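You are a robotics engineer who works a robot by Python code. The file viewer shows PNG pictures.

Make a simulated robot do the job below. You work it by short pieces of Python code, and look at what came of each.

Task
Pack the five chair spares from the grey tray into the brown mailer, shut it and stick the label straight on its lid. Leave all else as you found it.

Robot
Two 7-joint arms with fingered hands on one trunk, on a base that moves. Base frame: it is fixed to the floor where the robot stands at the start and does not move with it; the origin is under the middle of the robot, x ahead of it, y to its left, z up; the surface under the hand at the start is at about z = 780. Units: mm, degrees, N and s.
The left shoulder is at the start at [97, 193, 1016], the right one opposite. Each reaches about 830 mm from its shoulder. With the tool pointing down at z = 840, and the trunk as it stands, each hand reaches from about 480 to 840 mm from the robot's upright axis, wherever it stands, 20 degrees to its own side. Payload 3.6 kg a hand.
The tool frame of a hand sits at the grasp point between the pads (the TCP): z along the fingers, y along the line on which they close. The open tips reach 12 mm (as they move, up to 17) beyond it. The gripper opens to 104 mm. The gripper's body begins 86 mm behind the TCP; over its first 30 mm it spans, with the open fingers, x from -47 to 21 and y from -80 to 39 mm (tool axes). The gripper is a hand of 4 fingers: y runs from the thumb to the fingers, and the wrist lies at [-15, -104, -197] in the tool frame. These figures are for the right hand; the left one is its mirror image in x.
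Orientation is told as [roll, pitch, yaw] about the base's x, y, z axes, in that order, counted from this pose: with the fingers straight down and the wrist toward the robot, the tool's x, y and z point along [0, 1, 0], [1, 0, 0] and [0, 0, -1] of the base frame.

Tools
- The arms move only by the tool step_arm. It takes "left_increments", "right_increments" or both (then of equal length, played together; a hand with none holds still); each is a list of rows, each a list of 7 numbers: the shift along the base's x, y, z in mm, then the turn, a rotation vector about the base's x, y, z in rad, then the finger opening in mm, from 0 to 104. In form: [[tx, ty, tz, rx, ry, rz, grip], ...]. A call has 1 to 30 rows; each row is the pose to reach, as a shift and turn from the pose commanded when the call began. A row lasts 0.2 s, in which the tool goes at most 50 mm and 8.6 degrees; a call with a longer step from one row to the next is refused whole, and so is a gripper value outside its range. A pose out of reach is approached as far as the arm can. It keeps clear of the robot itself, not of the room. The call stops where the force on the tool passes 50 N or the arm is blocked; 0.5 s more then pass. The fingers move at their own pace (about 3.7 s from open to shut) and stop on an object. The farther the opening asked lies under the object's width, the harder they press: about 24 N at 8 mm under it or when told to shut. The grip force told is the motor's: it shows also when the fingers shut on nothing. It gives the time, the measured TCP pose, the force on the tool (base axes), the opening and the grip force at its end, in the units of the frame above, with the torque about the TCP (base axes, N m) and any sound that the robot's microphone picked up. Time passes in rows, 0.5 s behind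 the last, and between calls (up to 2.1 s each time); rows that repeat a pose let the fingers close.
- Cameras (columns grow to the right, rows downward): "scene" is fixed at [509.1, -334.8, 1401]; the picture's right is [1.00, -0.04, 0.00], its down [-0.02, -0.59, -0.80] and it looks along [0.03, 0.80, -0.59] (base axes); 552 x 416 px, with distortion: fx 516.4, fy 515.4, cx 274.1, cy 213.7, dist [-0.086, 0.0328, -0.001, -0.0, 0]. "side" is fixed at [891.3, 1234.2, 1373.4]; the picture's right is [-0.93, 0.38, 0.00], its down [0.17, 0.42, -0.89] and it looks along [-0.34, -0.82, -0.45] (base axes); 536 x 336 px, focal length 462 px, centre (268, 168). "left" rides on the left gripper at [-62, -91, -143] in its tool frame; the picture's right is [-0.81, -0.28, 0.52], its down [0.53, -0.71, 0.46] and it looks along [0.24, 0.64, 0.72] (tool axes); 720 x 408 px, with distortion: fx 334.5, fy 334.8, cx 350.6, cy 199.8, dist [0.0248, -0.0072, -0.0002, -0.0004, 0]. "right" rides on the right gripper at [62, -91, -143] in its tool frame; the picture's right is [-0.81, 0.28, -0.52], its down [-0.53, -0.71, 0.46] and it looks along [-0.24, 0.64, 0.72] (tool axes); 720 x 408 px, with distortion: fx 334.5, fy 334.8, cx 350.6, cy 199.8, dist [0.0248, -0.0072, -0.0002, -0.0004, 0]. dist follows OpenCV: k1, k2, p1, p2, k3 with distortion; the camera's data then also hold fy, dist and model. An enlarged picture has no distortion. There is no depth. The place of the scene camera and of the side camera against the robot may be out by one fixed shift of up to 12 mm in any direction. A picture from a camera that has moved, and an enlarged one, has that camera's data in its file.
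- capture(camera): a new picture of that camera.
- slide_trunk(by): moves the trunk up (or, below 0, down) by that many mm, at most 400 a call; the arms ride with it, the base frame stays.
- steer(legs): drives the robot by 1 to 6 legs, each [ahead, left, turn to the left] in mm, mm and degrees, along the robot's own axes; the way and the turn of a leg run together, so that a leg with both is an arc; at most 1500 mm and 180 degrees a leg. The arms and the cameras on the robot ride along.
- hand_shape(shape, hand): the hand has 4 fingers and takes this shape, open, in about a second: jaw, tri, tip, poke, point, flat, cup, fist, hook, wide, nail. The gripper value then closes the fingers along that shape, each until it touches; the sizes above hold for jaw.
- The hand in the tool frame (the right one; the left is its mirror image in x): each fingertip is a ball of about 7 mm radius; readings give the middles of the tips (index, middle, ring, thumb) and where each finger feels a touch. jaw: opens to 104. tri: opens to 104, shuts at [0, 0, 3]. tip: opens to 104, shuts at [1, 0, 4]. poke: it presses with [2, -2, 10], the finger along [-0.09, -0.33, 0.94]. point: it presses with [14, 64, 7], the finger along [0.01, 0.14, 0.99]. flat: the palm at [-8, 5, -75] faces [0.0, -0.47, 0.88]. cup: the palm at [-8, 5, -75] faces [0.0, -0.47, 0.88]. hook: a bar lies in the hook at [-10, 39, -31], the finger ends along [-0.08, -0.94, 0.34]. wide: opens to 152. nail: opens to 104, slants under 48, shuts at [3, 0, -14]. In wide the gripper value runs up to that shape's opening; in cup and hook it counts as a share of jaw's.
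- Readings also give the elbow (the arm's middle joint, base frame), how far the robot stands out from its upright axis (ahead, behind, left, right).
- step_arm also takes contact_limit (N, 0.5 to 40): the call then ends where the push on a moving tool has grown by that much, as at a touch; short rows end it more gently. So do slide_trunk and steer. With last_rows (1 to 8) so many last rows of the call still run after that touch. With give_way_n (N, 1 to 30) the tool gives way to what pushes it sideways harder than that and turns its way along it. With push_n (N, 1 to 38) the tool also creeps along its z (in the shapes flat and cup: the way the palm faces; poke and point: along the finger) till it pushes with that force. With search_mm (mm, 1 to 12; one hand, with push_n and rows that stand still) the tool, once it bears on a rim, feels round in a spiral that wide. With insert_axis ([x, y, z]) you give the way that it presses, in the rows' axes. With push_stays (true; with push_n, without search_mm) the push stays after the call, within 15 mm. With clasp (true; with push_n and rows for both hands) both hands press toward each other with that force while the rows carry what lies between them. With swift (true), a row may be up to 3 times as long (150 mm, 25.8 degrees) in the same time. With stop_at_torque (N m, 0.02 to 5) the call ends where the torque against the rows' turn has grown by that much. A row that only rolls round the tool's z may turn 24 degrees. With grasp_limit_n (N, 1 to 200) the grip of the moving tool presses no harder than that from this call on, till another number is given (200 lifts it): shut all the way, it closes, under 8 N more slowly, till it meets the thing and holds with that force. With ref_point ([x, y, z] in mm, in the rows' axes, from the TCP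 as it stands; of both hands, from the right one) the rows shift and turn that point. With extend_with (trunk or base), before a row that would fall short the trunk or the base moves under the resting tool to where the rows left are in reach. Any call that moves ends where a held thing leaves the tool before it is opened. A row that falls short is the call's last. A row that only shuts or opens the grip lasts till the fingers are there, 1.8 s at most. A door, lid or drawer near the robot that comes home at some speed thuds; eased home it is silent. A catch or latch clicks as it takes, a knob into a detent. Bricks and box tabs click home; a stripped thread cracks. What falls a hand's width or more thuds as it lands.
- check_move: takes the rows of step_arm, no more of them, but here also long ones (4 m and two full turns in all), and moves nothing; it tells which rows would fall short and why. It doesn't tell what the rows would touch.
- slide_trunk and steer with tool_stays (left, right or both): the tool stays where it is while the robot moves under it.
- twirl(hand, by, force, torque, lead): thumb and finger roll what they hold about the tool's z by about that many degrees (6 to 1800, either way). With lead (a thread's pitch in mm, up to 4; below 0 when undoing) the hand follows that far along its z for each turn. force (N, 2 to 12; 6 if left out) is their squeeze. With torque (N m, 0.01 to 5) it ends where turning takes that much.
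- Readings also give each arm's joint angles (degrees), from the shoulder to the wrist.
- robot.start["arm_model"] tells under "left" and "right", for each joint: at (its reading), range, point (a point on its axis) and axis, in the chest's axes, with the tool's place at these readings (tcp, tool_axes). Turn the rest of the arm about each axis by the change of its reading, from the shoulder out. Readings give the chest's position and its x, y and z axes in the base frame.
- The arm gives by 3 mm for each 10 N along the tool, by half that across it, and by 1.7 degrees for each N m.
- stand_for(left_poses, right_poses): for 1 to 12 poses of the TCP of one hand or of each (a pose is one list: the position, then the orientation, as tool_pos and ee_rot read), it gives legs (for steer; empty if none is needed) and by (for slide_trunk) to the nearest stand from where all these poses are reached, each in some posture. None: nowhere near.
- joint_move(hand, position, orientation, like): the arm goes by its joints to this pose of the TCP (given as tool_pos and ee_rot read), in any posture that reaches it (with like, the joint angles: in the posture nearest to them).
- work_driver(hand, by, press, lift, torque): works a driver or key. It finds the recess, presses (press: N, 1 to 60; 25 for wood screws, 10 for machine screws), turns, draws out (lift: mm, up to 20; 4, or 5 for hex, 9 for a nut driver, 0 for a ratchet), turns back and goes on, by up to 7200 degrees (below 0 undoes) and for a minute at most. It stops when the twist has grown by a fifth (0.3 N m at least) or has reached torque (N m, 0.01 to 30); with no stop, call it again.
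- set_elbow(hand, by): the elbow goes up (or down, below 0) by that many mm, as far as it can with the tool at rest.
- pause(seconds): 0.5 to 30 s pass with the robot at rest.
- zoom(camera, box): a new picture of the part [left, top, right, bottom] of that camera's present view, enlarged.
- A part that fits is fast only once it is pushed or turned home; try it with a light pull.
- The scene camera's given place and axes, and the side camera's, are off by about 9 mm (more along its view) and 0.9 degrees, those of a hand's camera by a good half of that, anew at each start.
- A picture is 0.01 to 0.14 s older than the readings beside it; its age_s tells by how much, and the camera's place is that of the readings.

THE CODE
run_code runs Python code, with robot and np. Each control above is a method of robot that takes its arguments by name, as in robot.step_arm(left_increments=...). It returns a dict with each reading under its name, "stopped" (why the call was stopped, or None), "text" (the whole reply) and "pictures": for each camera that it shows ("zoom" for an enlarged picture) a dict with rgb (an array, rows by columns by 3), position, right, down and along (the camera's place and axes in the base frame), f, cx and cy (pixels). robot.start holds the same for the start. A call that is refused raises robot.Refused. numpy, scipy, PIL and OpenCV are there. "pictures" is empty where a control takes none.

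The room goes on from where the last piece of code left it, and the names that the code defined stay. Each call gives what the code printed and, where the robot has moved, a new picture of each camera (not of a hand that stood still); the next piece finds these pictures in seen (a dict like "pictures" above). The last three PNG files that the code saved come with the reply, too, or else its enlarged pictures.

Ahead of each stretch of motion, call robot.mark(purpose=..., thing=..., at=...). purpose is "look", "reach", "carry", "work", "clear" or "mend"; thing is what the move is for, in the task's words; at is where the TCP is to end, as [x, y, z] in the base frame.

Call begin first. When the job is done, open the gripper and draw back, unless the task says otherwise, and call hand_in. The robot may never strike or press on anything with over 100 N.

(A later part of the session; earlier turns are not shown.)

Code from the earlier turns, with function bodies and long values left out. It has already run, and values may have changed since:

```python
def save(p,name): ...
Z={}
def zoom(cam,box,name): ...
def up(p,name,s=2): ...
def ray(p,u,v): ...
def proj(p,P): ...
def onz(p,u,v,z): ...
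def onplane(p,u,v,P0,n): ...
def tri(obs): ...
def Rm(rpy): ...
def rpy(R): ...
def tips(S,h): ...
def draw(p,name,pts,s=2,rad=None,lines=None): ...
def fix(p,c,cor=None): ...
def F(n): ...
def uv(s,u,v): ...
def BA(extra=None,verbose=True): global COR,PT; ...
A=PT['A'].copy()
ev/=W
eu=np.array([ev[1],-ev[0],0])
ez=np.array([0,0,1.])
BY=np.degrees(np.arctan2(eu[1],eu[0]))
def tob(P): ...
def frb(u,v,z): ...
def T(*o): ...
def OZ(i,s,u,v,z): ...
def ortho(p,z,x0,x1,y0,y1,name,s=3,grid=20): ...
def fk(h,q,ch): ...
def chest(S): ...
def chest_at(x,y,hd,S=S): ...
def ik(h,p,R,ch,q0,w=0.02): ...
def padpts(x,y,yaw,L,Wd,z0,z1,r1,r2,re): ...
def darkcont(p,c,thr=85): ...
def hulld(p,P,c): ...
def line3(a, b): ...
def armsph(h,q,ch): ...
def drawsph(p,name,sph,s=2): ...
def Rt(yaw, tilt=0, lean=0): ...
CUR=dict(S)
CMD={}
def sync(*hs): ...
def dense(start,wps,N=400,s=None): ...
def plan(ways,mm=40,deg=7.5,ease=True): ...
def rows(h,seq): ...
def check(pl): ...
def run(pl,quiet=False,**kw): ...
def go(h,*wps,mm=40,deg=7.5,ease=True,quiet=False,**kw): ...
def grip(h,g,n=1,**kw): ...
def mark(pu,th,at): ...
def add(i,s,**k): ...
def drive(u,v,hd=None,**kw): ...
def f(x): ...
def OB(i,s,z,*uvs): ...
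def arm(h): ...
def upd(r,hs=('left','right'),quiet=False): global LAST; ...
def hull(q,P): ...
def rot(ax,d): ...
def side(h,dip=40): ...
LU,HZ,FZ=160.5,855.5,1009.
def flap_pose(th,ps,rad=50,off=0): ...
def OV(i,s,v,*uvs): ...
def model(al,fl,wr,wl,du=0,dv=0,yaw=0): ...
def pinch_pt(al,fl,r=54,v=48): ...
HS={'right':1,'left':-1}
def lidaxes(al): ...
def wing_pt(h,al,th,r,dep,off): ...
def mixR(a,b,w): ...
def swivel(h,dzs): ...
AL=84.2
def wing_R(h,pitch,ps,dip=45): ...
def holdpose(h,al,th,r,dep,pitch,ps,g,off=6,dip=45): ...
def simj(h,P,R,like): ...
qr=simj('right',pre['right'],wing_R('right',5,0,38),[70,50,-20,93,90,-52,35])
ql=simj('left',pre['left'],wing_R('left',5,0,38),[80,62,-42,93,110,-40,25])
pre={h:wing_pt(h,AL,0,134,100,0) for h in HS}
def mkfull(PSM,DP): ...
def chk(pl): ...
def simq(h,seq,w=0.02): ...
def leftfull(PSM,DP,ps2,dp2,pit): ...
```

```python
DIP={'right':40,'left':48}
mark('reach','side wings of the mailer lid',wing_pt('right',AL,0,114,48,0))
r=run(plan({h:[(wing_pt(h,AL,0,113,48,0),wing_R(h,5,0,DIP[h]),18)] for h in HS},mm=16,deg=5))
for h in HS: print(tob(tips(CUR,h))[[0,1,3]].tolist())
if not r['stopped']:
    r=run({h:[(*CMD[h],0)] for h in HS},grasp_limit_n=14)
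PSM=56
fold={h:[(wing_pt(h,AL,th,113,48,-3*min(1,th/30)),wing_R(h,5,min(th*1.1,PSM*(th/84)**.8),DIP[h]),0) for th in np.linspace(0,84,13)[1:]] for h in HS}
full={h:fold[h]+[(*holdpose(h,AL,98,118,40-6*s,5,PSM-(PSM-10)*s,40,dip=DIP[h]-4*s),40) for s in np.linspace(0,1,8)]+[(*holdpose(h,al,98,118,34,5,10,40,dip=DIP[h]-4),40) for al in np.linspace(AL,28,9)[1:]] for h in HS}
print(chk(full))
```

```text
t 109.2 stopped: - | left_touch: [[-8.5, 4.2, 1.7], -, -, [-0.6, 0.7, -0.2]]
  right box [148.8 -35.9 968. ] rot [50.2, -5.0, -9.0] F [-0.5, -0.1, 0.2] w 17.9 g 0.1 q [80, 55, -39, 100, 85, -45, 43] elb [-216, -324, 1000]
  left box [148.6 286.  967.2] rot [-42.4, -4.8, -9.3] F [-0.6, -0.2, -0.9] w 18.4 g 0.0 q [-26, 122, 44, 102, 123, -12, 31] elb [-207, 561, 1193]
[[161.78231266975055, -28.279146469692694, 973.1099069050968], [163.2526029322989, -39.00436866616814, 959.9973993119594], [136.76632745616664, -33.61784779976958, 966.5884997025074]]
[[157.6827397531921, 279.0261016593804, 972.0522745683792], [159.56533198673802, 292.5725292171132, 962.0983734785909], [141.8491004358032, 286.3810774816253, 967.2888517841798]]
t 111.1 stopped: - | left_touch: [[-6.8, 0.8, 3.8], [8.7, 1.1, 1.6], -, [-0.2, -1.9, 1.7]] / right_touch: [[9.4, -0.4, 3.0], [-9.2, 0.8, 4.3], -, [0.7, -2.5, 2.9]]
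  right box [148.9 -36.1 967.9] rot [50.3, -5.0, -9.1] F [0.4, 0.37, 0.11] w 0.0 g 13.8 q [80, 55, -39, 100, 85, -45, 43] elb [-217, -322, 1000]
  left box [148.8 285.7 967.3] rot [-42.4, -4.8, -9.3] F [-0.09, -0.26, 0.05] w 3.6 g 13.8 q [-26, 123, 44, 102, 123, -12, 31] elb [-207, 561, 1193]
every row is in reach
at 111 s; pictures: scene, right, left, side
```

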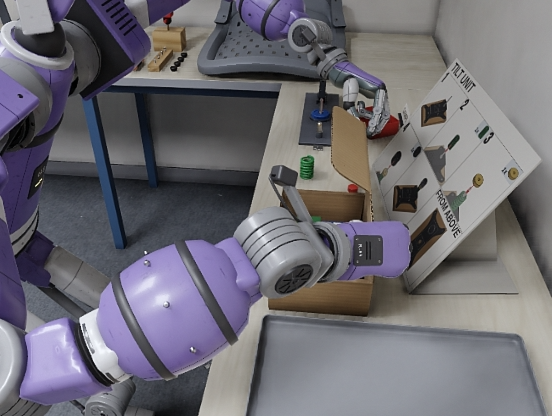

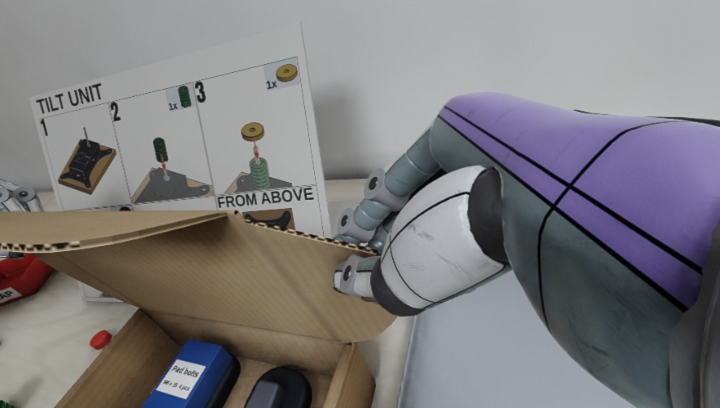

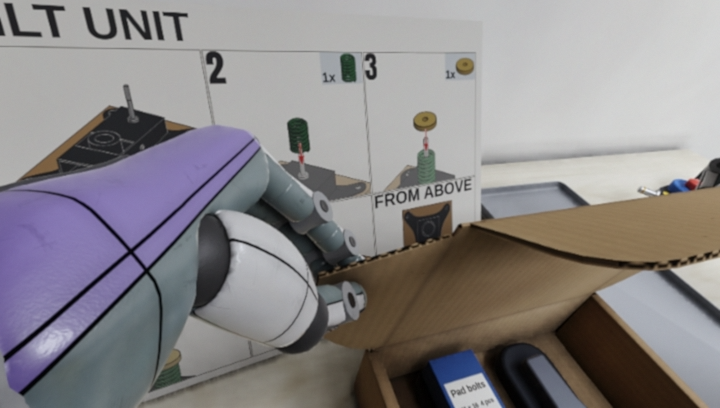

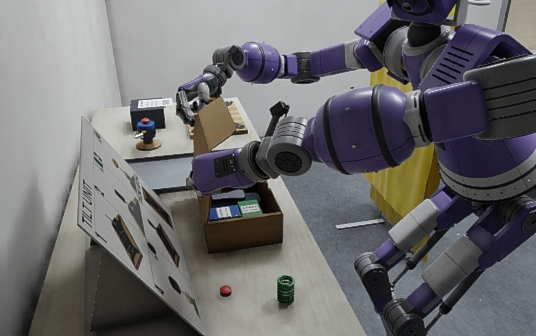

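```python
mark('work','side wings of the mailer lid',fold['right'][-1][0])
r=run(fold)
for h in HS: print(tob(tips(CUR,h))[[0,1,3]].round(1).tolist(),tob(CMD[h][0]))
p=zoom('side',[150,60,300,260],'d_12'); draw(F('d_12'),'d_12',[],s=1.5,lines=model(AL,50,84,84)[2:])
```

```text
t 114.8 stopped: - | left_touch: [[-9.6, 4.8, 6.7], [5.1, 0.3, 7.5], -, [-1.0, -3.1, 0.9]] / right_touch: [[12.1, 5.1, 6.8], [-5.0, 1.6, 8.3], -, [2.3, -3.2, 0.4]]
  right box [100.4   4.2 964.2] rot [54.8, -2.9, -66.4] F [-1.2, -8.0, 1.7] w 0.0 g 14.5 q [71, 34, -46, 134, -3, -101, 123] elb [-186, -228, 915]
  left box [101.6 244.1 964.9] rot [-46.7, -3.0, 48.1] F [-1.3, 8.1, 2.0] w 2.8 g 13.3 q [-50, 134, 74, 132, 31, -93, 163] elb [-136, 511, 1141]
[[113.9, 3.2, 970.9], [101.4, -0.7, 956.3], [100.0, 13.3, 964.3]] [101.3   8.5 963.1]
[[113.8, 247.1, 967.9], [99.1, 250.8, 957.8], [99.5, 235.1, 965.5]] [101.3 239.5 963.1]
at 115 s; pictures: scene, right, left, side, d_12.png
```

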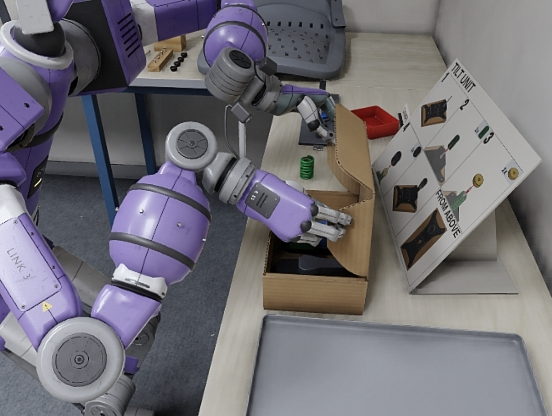

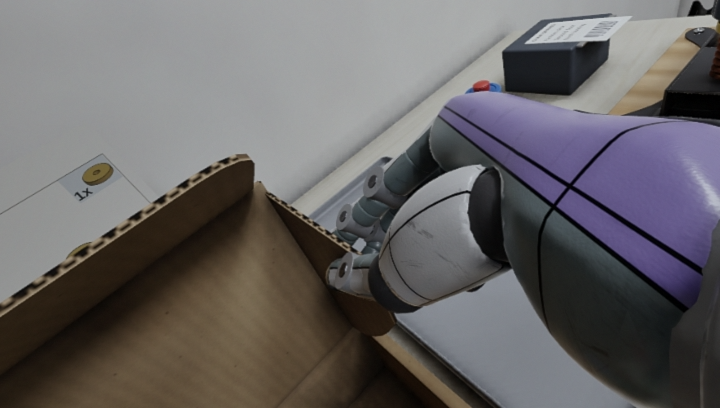

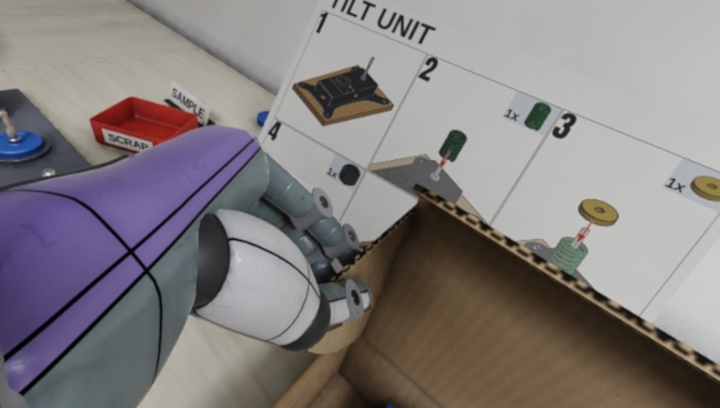

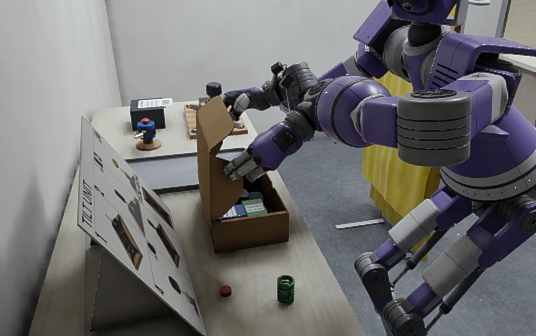

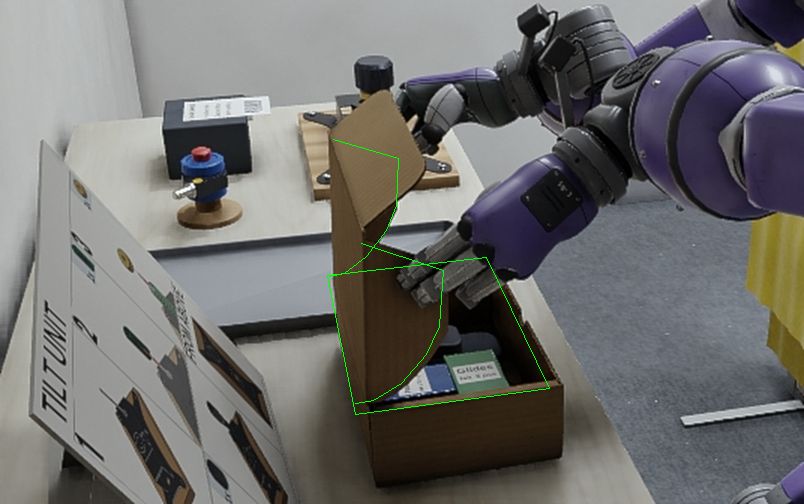

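```python
p=zoom('right',[480,0,660,110],'r_lab'); up(p,'r_lab',2)
p=zoom('side',[180,90,300,260],'d_13'); up(p,'d_13',2.5) if False else draw(p,'d_13',[],s=2.5)
p=zoom('scene',[250,160,400,325],'s_13'); draw(p,'s_13',[],s=2)
```

```text
at 115 s; pictures: r_lab.png, d_13.png, s_13.png
```

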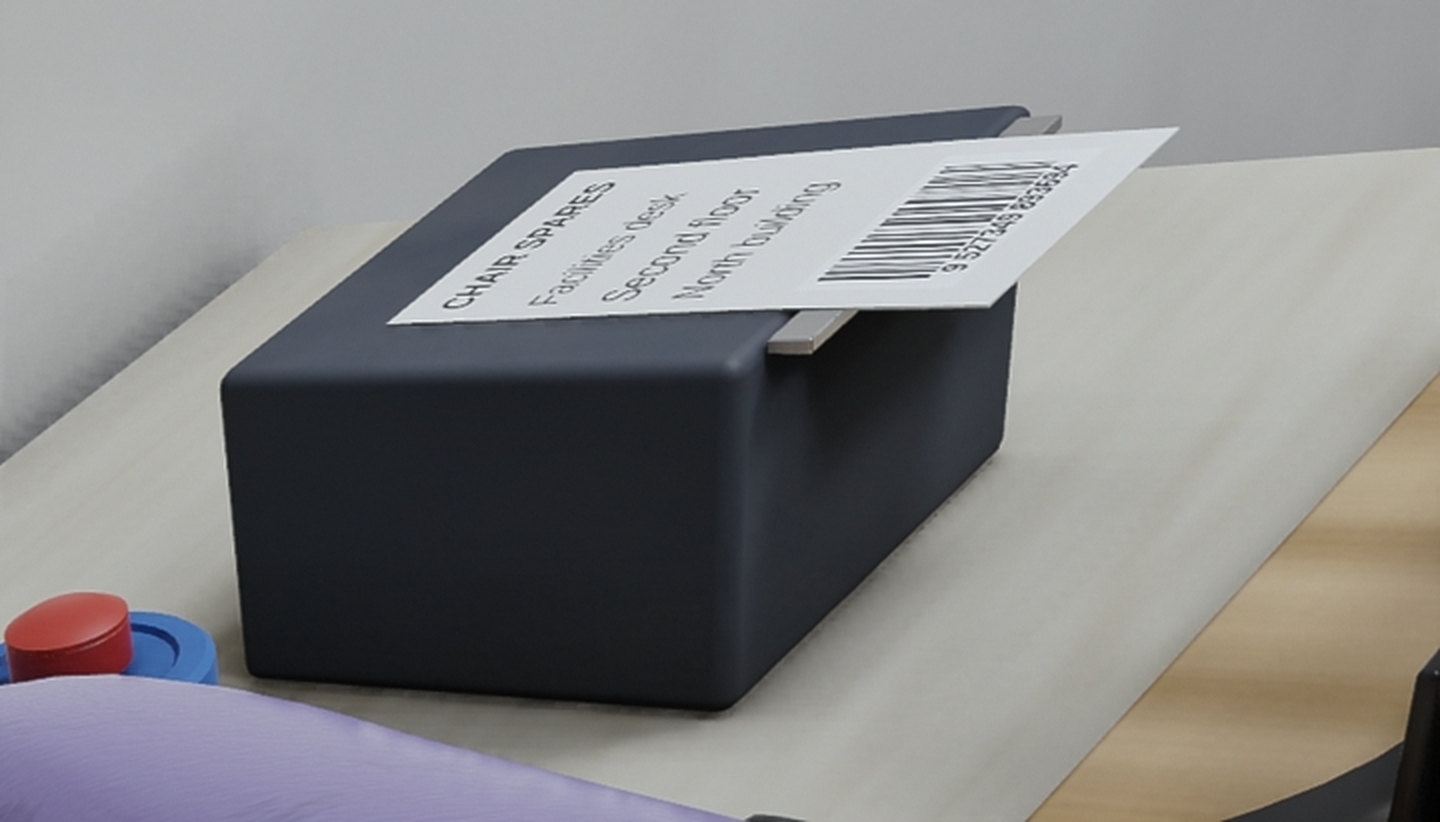

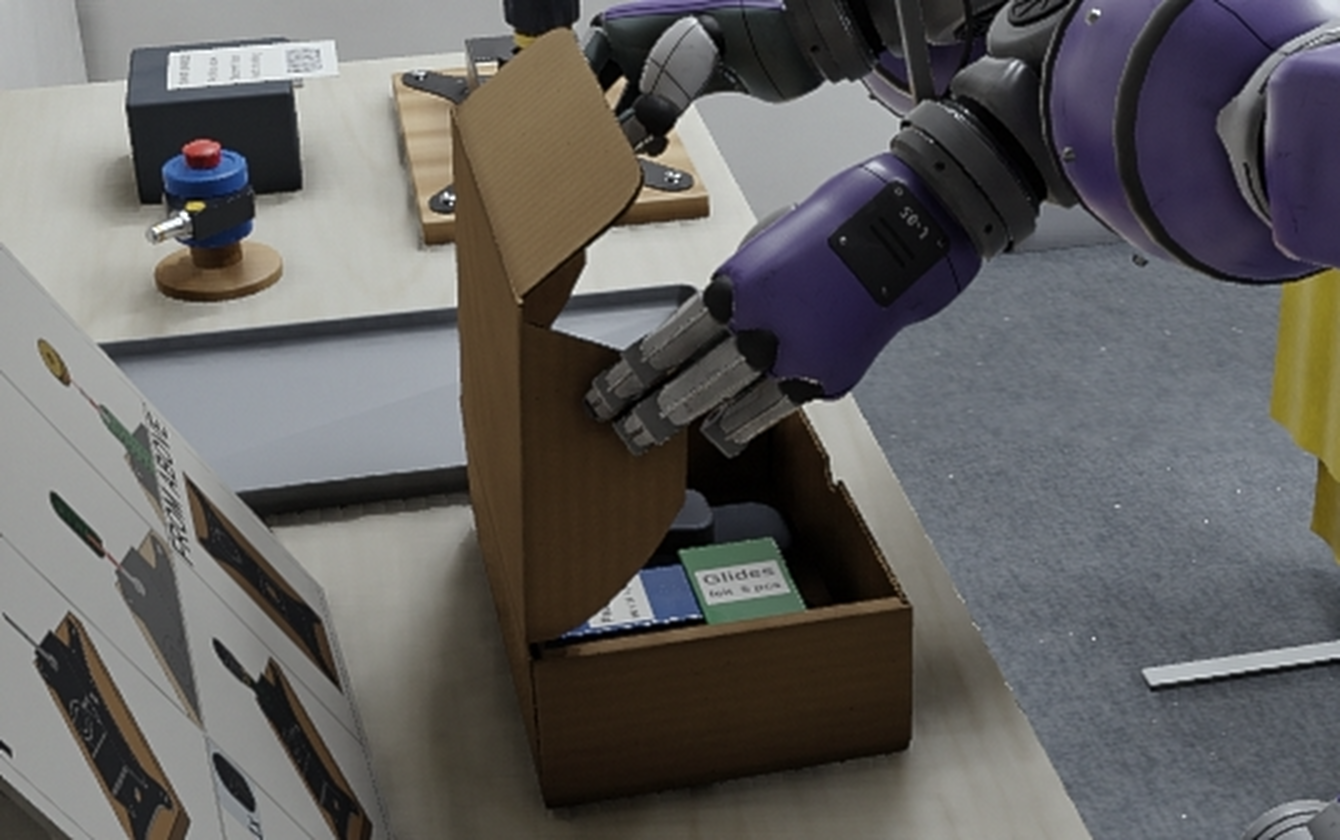

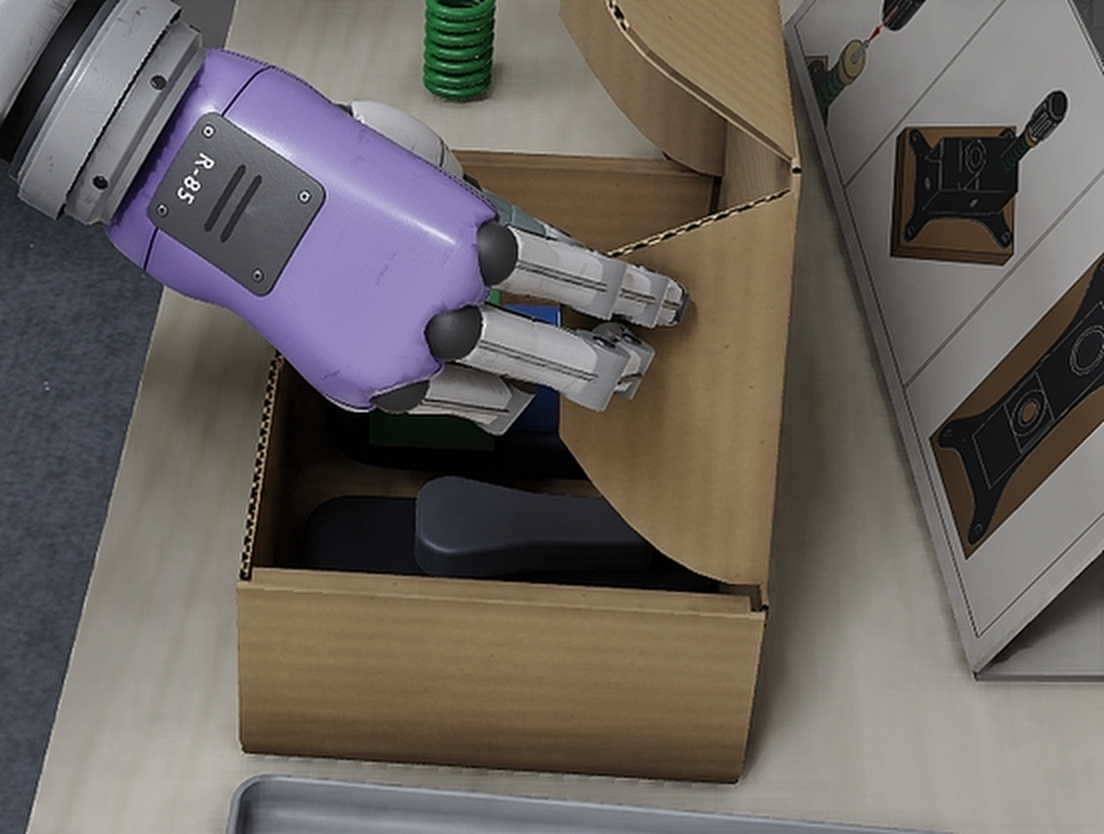

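```python
LAB=[T(('r_lab',2,*a),('d_label',1,*b)) for a,b in [((387,323),(156,154)),((993,306),(388,136)),((1179,127),(383,89)),((577,171),(159,105))]]
for l in LAB: print(l[1],l[2])
print('lip',T(('r_lab',2,812,343),('d_label',1,341,148))[1:],T(('r_lab',2,1061,116),('d_label',1,335,87))[1:])
print('box top',OB('s_13',2,855,(237,583),(766,613)),OB('d_13',2.5,856,(912,603),(533,657)))
print('box bot',OB('s_13',2,780,(243,751),(739,783)),OB('d_13',2.5,781,(908,749),(547,808)))
print('orig',OB('s_box2',2,855,(178,566),(798,615)),OB('d_box3',2,856,(830,407),(338,473)),OB('s_box2',2,780,(182,765),(768,811)),OB('d_box3',2,781,(828,594),(353,664)))
print('crease',OV('d_13',2.5,237,(520,302)),OV('s_13',2,10,(796,168)))
```

```text
[ 307.4 -498.6  853.2] [0. 0.]
[ 193.  -500.4  851.6] [0.3 0.3]
[ 192.1 -572.7  853. ] [0. 0.]
[ 307.2 -575.5  852.9] [0.2 0.2]
lip (array([ 216.8, -485.9,  852.3]), array([0.4, 0.4])) (array([ 216.8, -585.4,  852.1]), array([0., 0.]))
box top [[ -5.6  -2.  855. ]
 [156.4   1.6 855. ]] [[-11.3 245.5 856. ]
 [149.6 247.8 856. ]]
box bot [[ -5.   -1.2 780. ]
 [155.4   1.7 780. ]] [[-10.3 246.2 781. ]
 [148.8 250.2 781. ]]
orig [[  1.3  -0.5 855. ]
 [162.2  -2.1 855. ]] [[  1.4 248.9 856. ]
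 [161.1 248.8 856. ]] [[  1.4  -0.2 780. ]
 [162.2  -0.3 780. ]] [[  1.4 248.3 781. ]
 [161.4 248.2 781. ]]
crease [[ 143.4  237.  1010.4]] [[ 148.8   10.  1011.8]]
at 115 s; pictures: none, as the robot has not moved
```

```python
FR0=(A.copy(),eu.copy(),ev.copy(),BY); LABW=np.array([l[0] for l in LAB])
def setframe(pA,pD):
    global A,eu,ev,BY
    a=frb(*pA,0); d=frb(*pD,0); ev=(d-a)/np.linalg.norm(d-a); eu=np.array([ev[1],-ev[0],0]); A=(a+d)/2-ev*124-eu*1.5; BY=np.degrees(np.arctan2(eu[1],eu[0]))
setframe((-5.3,-1.4),(-10.7,246)); print(BY)
AL=88.1
print({h:CUR[h+'_fingertips'] for h in HS})
tr={}
for h in HS:
    l,n=lidaxes(AL); t=tips(CUR,h)[0]-frb(LU,0,HZ); r0,d0=t@l,t@n; y0=CUR[h+'_fingertips'][0][1]; print(h,r0,d0,y0)
    tr[h]=[]
    for k in range(1,9):
        s=k/8; y=y0+(26.5-y0)*min(1,k/7.5)
        tr[h].append((*holdpose(h,AL,91+5*s,r0+(117-r0)*s,d0+(33-d0)*s,5,PSM-(PSM-10)*s,2*(y-6.5),off=3.5,dip=DIP[h]-4*s),40))
    print([tob(x[0]).round().astype(int).tolist() for x in tr[h]],tob(CMD[h][0]))
print(chk(tr))
```

```text
-7.866839655518402
{'right': [[11.4, 8.5, 5.2], [-7.7, 4.3, 3.1], [-25.0, -5.1, -66.2], [3.0, -7.8, 3.4]], 'left': [[-7.7, 9.3, 4.5], [9.3, 3.9, 0.8], [24.5, -5.3, -64.6], [-2.9, -8.6, 1.5]]}
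right 116.69229498518456 35.837139114182015 8.5
[[108, 11, 965], [106, 11, 965], [104, 12, 965], [103, 12, 965], [101, 11, 965], [99, 10, 964], [97, 9, 964], [96, 7, 964]] [108.3   7.8 963.1]
left 113.48361010830935 30.77277865331717 9.3
[[111, 237, 964], [109, 237, 964], [107, 237, 964], [104, 237, 964], [102, 237, 965], [100, 238, 965], [97, 240, 965], [96, 242, 965]] [113.3 238.8 963.1]
every row is in reach
at 115 s; pictures: scene, side
```

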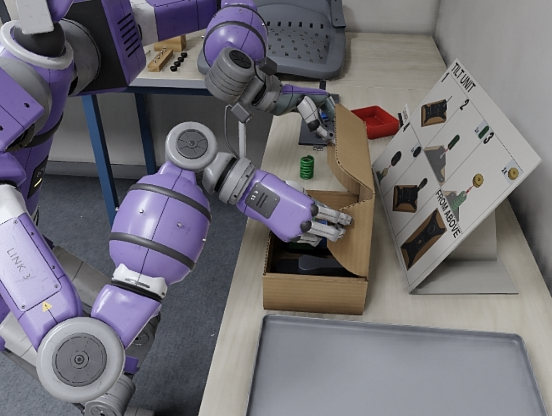

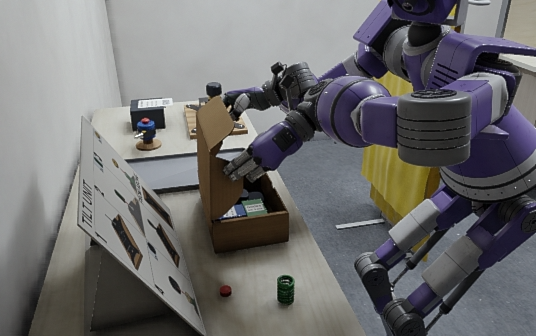

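```python
gs=[12,12,16,21,26,31,36,40]
tr={h:[(p,R,g) for (p,R,_),g in zip(tr[h],gs)] for h in HS}
mark('work','side wings of the mailer lid',tr['right'][-1][0])
r=run(tr)
for h in HS: print(tob(tips(CUR,h))[[0,1,3]].round(1).tolist(),tob(CMD[h][0]))
p=zoom('side',[180,90,300,260],'d_13'); draw(F('d_13'),'d_13',[],s=2,lines=model(AL,53,96,96)[3:])
p=zoom('scene',[250,160,400,325],'s_13'); draw(F('s_13'),'s_13',[],s=1.5,lines=model(AL,53,96,96)[2:])
```

```text
t 116.9 stopped: - | left_touch: [[-13.2, 31.4, 10.9], -, -, -] / right_touch: [[12.6, 31.5, 11.1], -, -, -]
  right box [ 96.5   7.9 963.9] rot [55.1, -5.0, -18.1] F [-0.4, -2.1, -0.7] w 39.9 g 0.1 q [71, 62, -41, 123, 54, -39, 83] elb [-252, -335, 998]
  left box [ 95.8 242.  965.7] rot [-46.8, -4.8, 2.4] F [1.4, 3.2, 0.0] w 42.5 g 0.1 q [-40, 111, 63, 127, 38, -30, 117] elb [-217, 598, 1141]
[[126.9, 9.8, 971.2], [123.6, 1.8, 957.6], [69.5, 14.1, 958.8]] [ 96.4   6.7 964. ]
[[126.2, 239.7, 972.3], [122.8, 248.8, 958.7], [68.8, 234.6, 961.2]] [ 96.2 241.9 965.2]
at 117 s; pictures: scene, right, left, side, d_13.png, s_13.png
```

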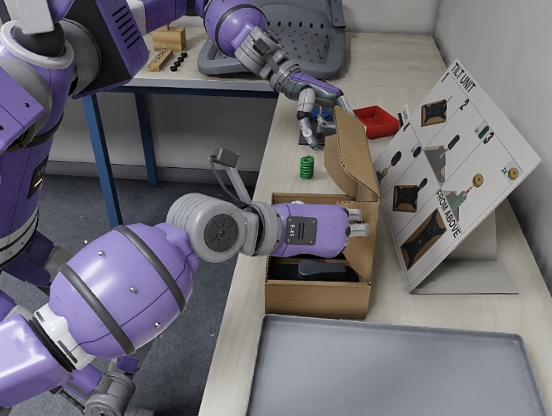

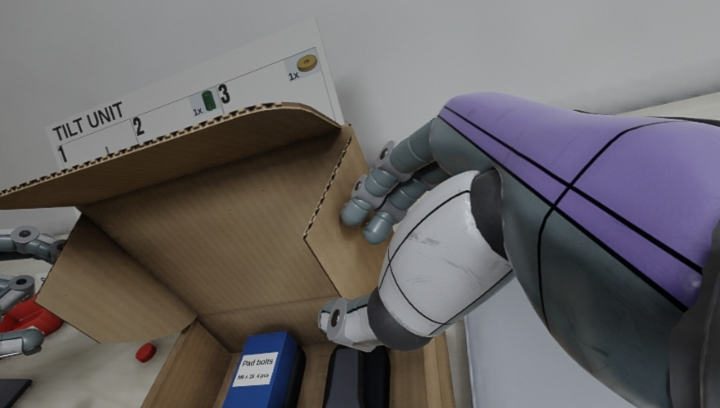

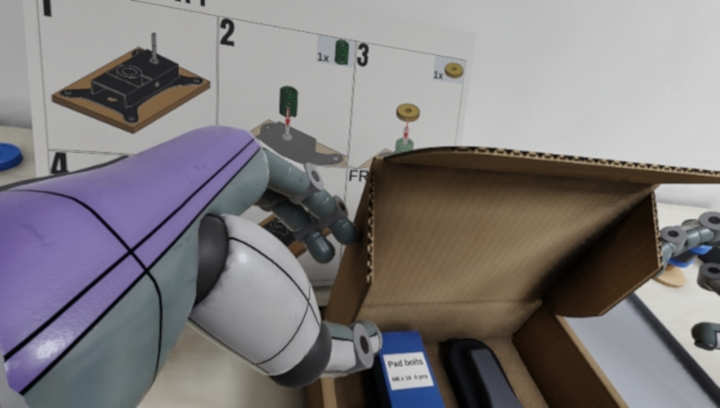

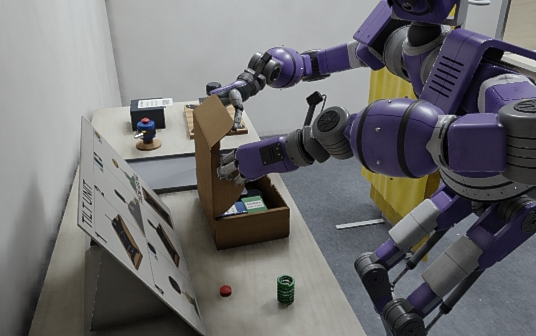

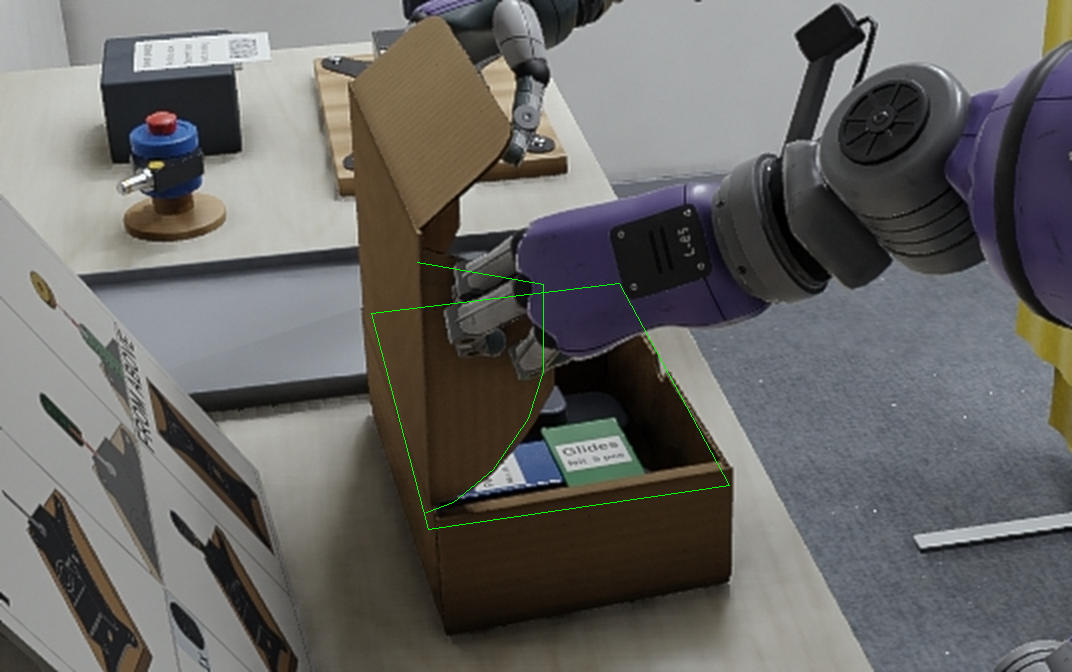

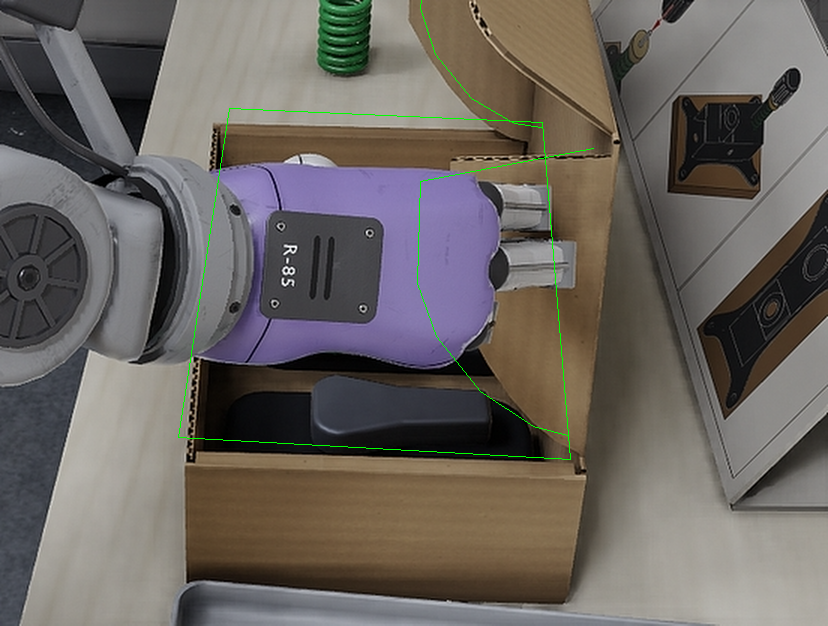

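```python
a=OB('s_13',1.5,855,(186,466),(586,475)); b=OB('d_13',2,856,(732,467),(436,518)); print(a,b)
setframe((a[0,0]+.2,a[0,1]+.5),(b[0,0]+.1,b[0,1]-.9)); print(BY)
print(OB('s_13',1.5,855,(186,466),(586,475)),OB('d_13',2,856,(732,467),(436,518)))
print('crease',OV('d_13',2,237,(417,231)),OV('s_13',1.5,10,(617,139)))
for h in HS: print(tob(tips(CUR,h))[[0,1,3]].round(1).tolist())
for h,n in (('right','r_f'),('left','l_f')):
    Z[n]=seen[h]; draw(F(n),n,[],s=1.5,lines=model(87,53,118,80)[1:])
```

```text
[[  6.4 -17.  855. ]
 [167.3  -8.8 855. ]] [[ -4.7 233.1 856. ]
 [156.  240.5 856. ]]
-5.281345445953972
[[  1.3  -1.  855. ]
 [162.4  -0.1 855. ]] [[  1.4 249.4 856. ]
 [162.3 249.5 856. ]]
crease [[ 159.4  237.  1012.3]] [[ 158.1   10.  1011.3]]
[[122.9, 20.3, 971.2], [119.2, 12.5, 957.6], [65.8, 27.2, 958.8]]
[[132.6, 250.0, 972.3], [129.5, 259.3, 958.7], [75.0, 247.6, 961.2]]
at 117 s; pictures: r_f.png, l_f.png
```

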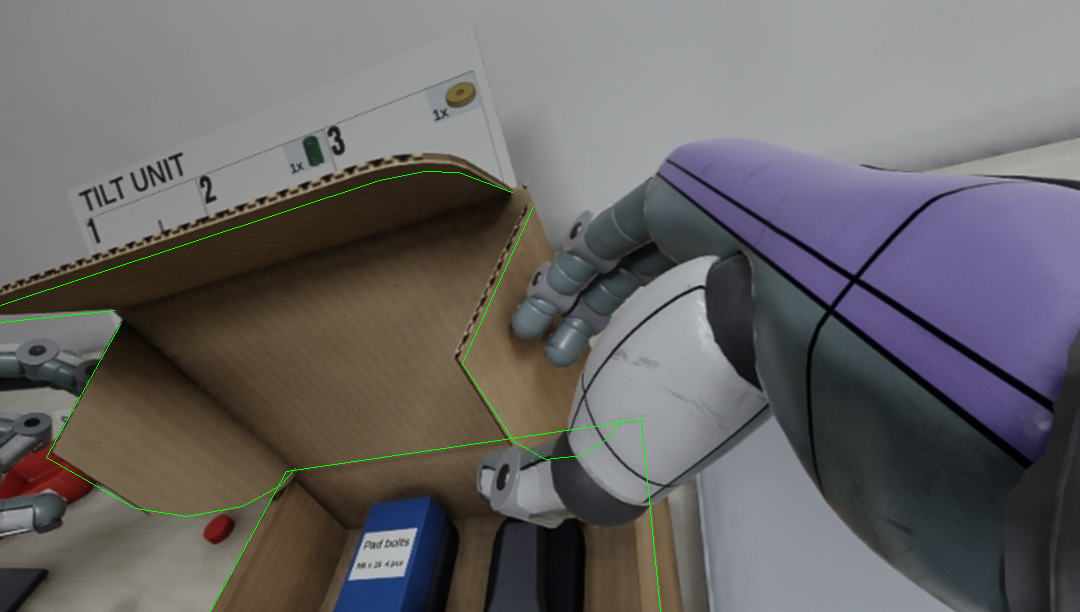

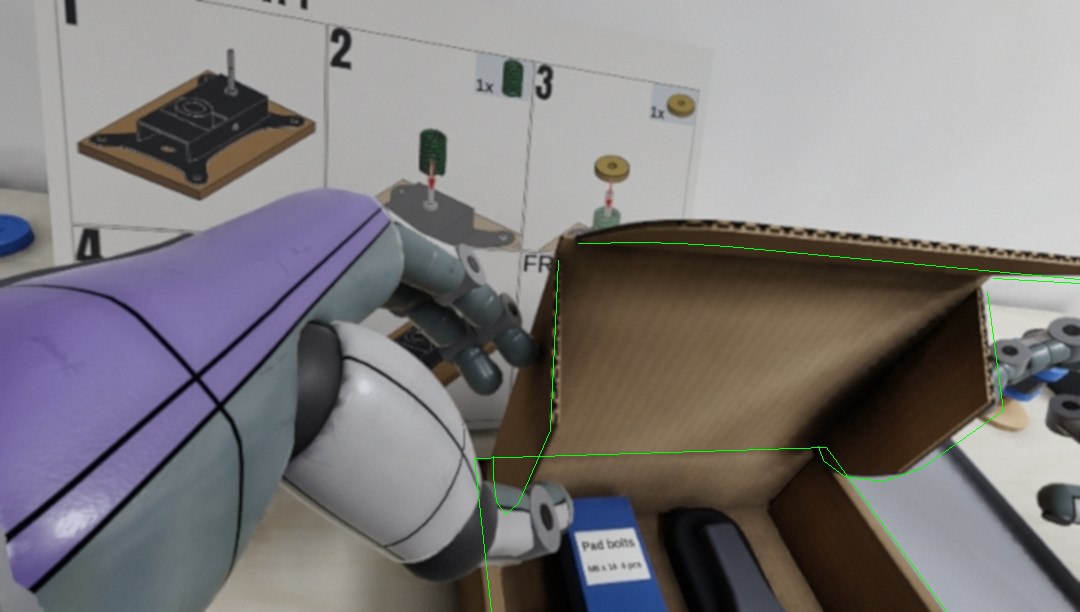

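```python
TIP={h:np.array(CUR[h+'_fingertips'][0]) for h in HS}
def hold2(h,al,r,dep,vin,ps,pitch=5):
    l,n=lidaxes(al); R=wing_R(h,pitch,ps,DIP[h]-4)
    return frb(LU,124-HS[h]*(124-vin),HZ)+l*r+n*dep-R@TIP[h],R
def lower(als,vin,dep=35): return {h:[(*hold2(h,al,116,dep,vin[h],7),40) for al in als] for h in HS}
adj={'right':[(*hold2('right',89,116.5,36-s,20.3-6*s,12.6-5.6*s),40) for s in (.33,.67,1)],'left':[(*hold2('left',89,117,26+9*s,-2+14*s,7.4),40) for s in (.33,.67,1)]}
lo=lower(np.arange(85,57,-4.5),{'right':13,'left':12})
pl={h:adj[h]+lo[h] for h in HS}
lo2=lower(np.arange(53,28,-4),{'right':12,'left':11})
print(chk({h:pl[h]+lo2[h] for h in HS}))
mark('work','mailer lid',lo2['right'][-1][0])
r=run(pl)
for h in HS: print(tob(tips(CUR,h))[[0,1,3]].round(1).tolist())
p=zoom('side',[180,90,300,260],'d_13'); draw(F('d_13'),'d_13',[],s=2,lines=model(58,53,104,104))
p=zoom('scene',[250,160,400,325],'s_13'); draw(F('s_13'),'s_13',[],s=1.5,lines=model(58,53,104,104)[2:])
```

```text
every row is in reach
t 120.0 stopped: - | 
  right box [ 38.7   9.4 929.6] rot [54.8, -4.9, -12.2] F [-0.2, -0.1, 0.0] w 39.3 g 0.1 q [63, 72, -44, 128, 58, -25, 78] elb [-318, -328, 1026]
  left box [ 39.3 238.4 930. ] rot [-46.5, -5.0, 1.7] F [0.1, -0.1, -0.2] w 40.9 g 0.2 q [-49, 108, 64, 139, 20, -38, 129] elb [-210, 632, 1119]
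[[66.9, 14.6, 936.5], [66.1, 4.8, 923.3], [11.4, 14.0, 924.6]]
[[66.0, 233.6, 935.1], [66.7, 243.7, 923.1], [12.0, 232.7, 925.4]]
at 120 s; pictures: scene, right, left, side, d_13.png, s_13.png
```

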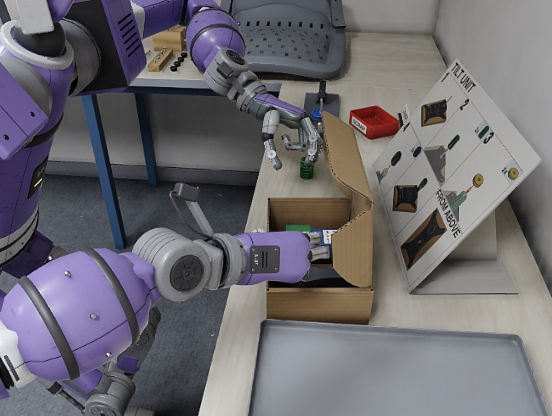

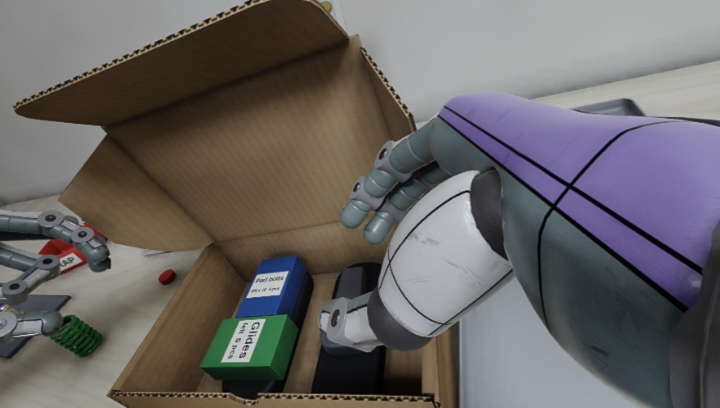

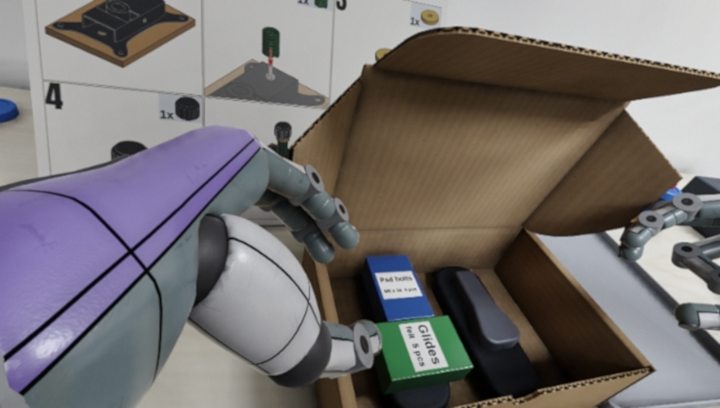

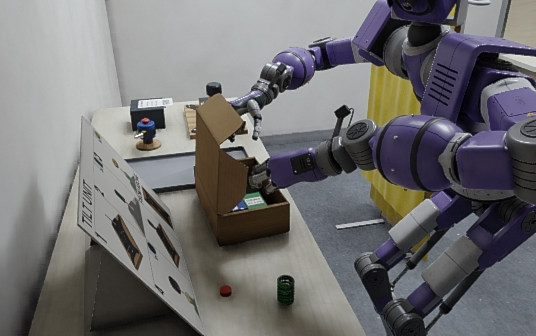

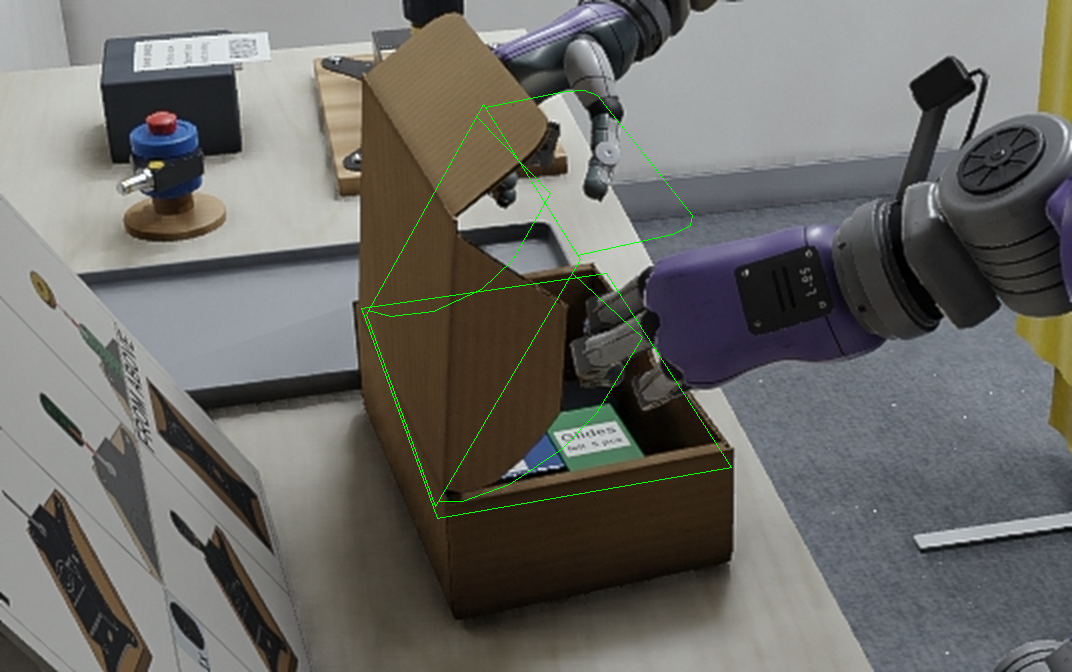

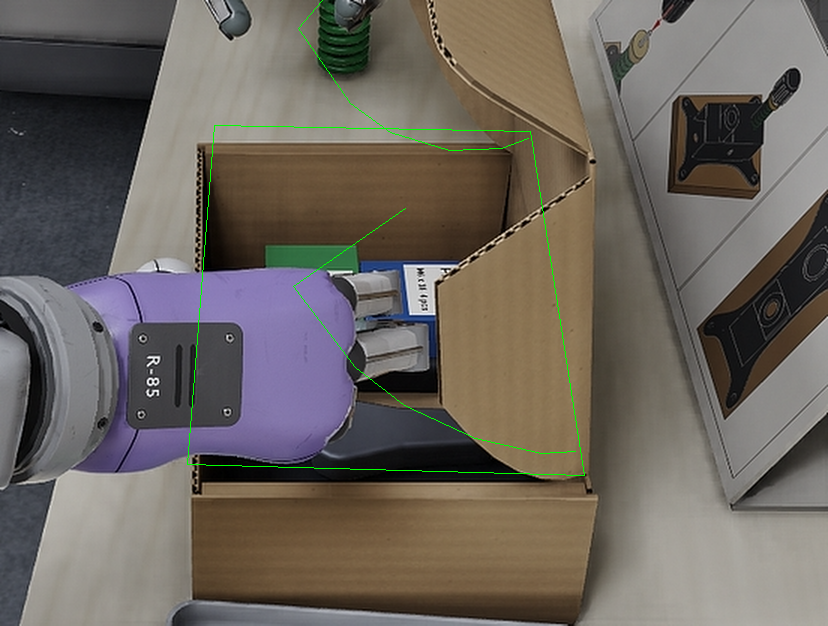

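```python
a=OB('s_13',1.5,855,(192,498),(597,496)); b=OB('d_13',2,856,(733,449),(446,505)); print(a,b)
setframe((a[0,0]+.2,a[0,1]+.5),(b[0,0]+.1,b[0,1]-.9)); print(BY)
print(OB('s_13',1.5,855,(192,498),(597,496)),OB('d_13',2,856,(733,449),(446,505)))
print('crease',OV('d_13',2,237,(454,217)),OV('s_13',1.5,10,(593,160)))
def to0(P): P=np.array(P)-FR0[0]; return np.array([P@FR0[1],P@FR0[2],P@ez]).T
print('centre shift',to0(frb(81.5,124,0))-[81.5,124,0])
for h,n in (('right','r_f'),('left','l_f')): Z[n]=seen[h]
print(T(('s_13',1.5,438,283),('l_f',1,683,180))[1:],T(('d_13',2,567,306),('r_f',1,61,194))[1:])
for n in ('r_f','l_f'): draw(F(n),n,[],s=1.5,lines=model(84,53,58,48)[1:])
print(OB('s_0',1,795,(262.5,320),(523,338)),to0(OZ('s_0',1,265,316.5,795)))
Z['s_f']=seen['scene']; print(to0(OZ('s_f',1,265,320.5,795)))
```

```text
[[  4.7 -19.1 855. ]
 [165.5 -11.9 855. ]] [[ -5.1 232.2 856. ]
 [155.  239.2 856. ]]
-3.0079125810945557
[[  1.3  -1.5 855. ]
 [162.2  -0.7 855. ]] [[  1.4 250.  856. ]
 [161.8 250.5 856. ]]
crease [[ 145.1  237.  1011.7]] [[ 145.5   10.  1010.1]]
centre shift [-10.5 -27.    0. ]
(array([ 90.2, -13.5, 972.8]), array([0.6, 0.6])) (array([104. , 282.7, 978.1]), array([1.8, 1.8]))
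[[ -5.6  -3.2 795. ]
 [392.2 -44.6 795. ]] [  0.9 -31.  795. ]
[  1.9 -39.3 795. ]
at 120 s; pictures: r_f.png, l_f.png
```

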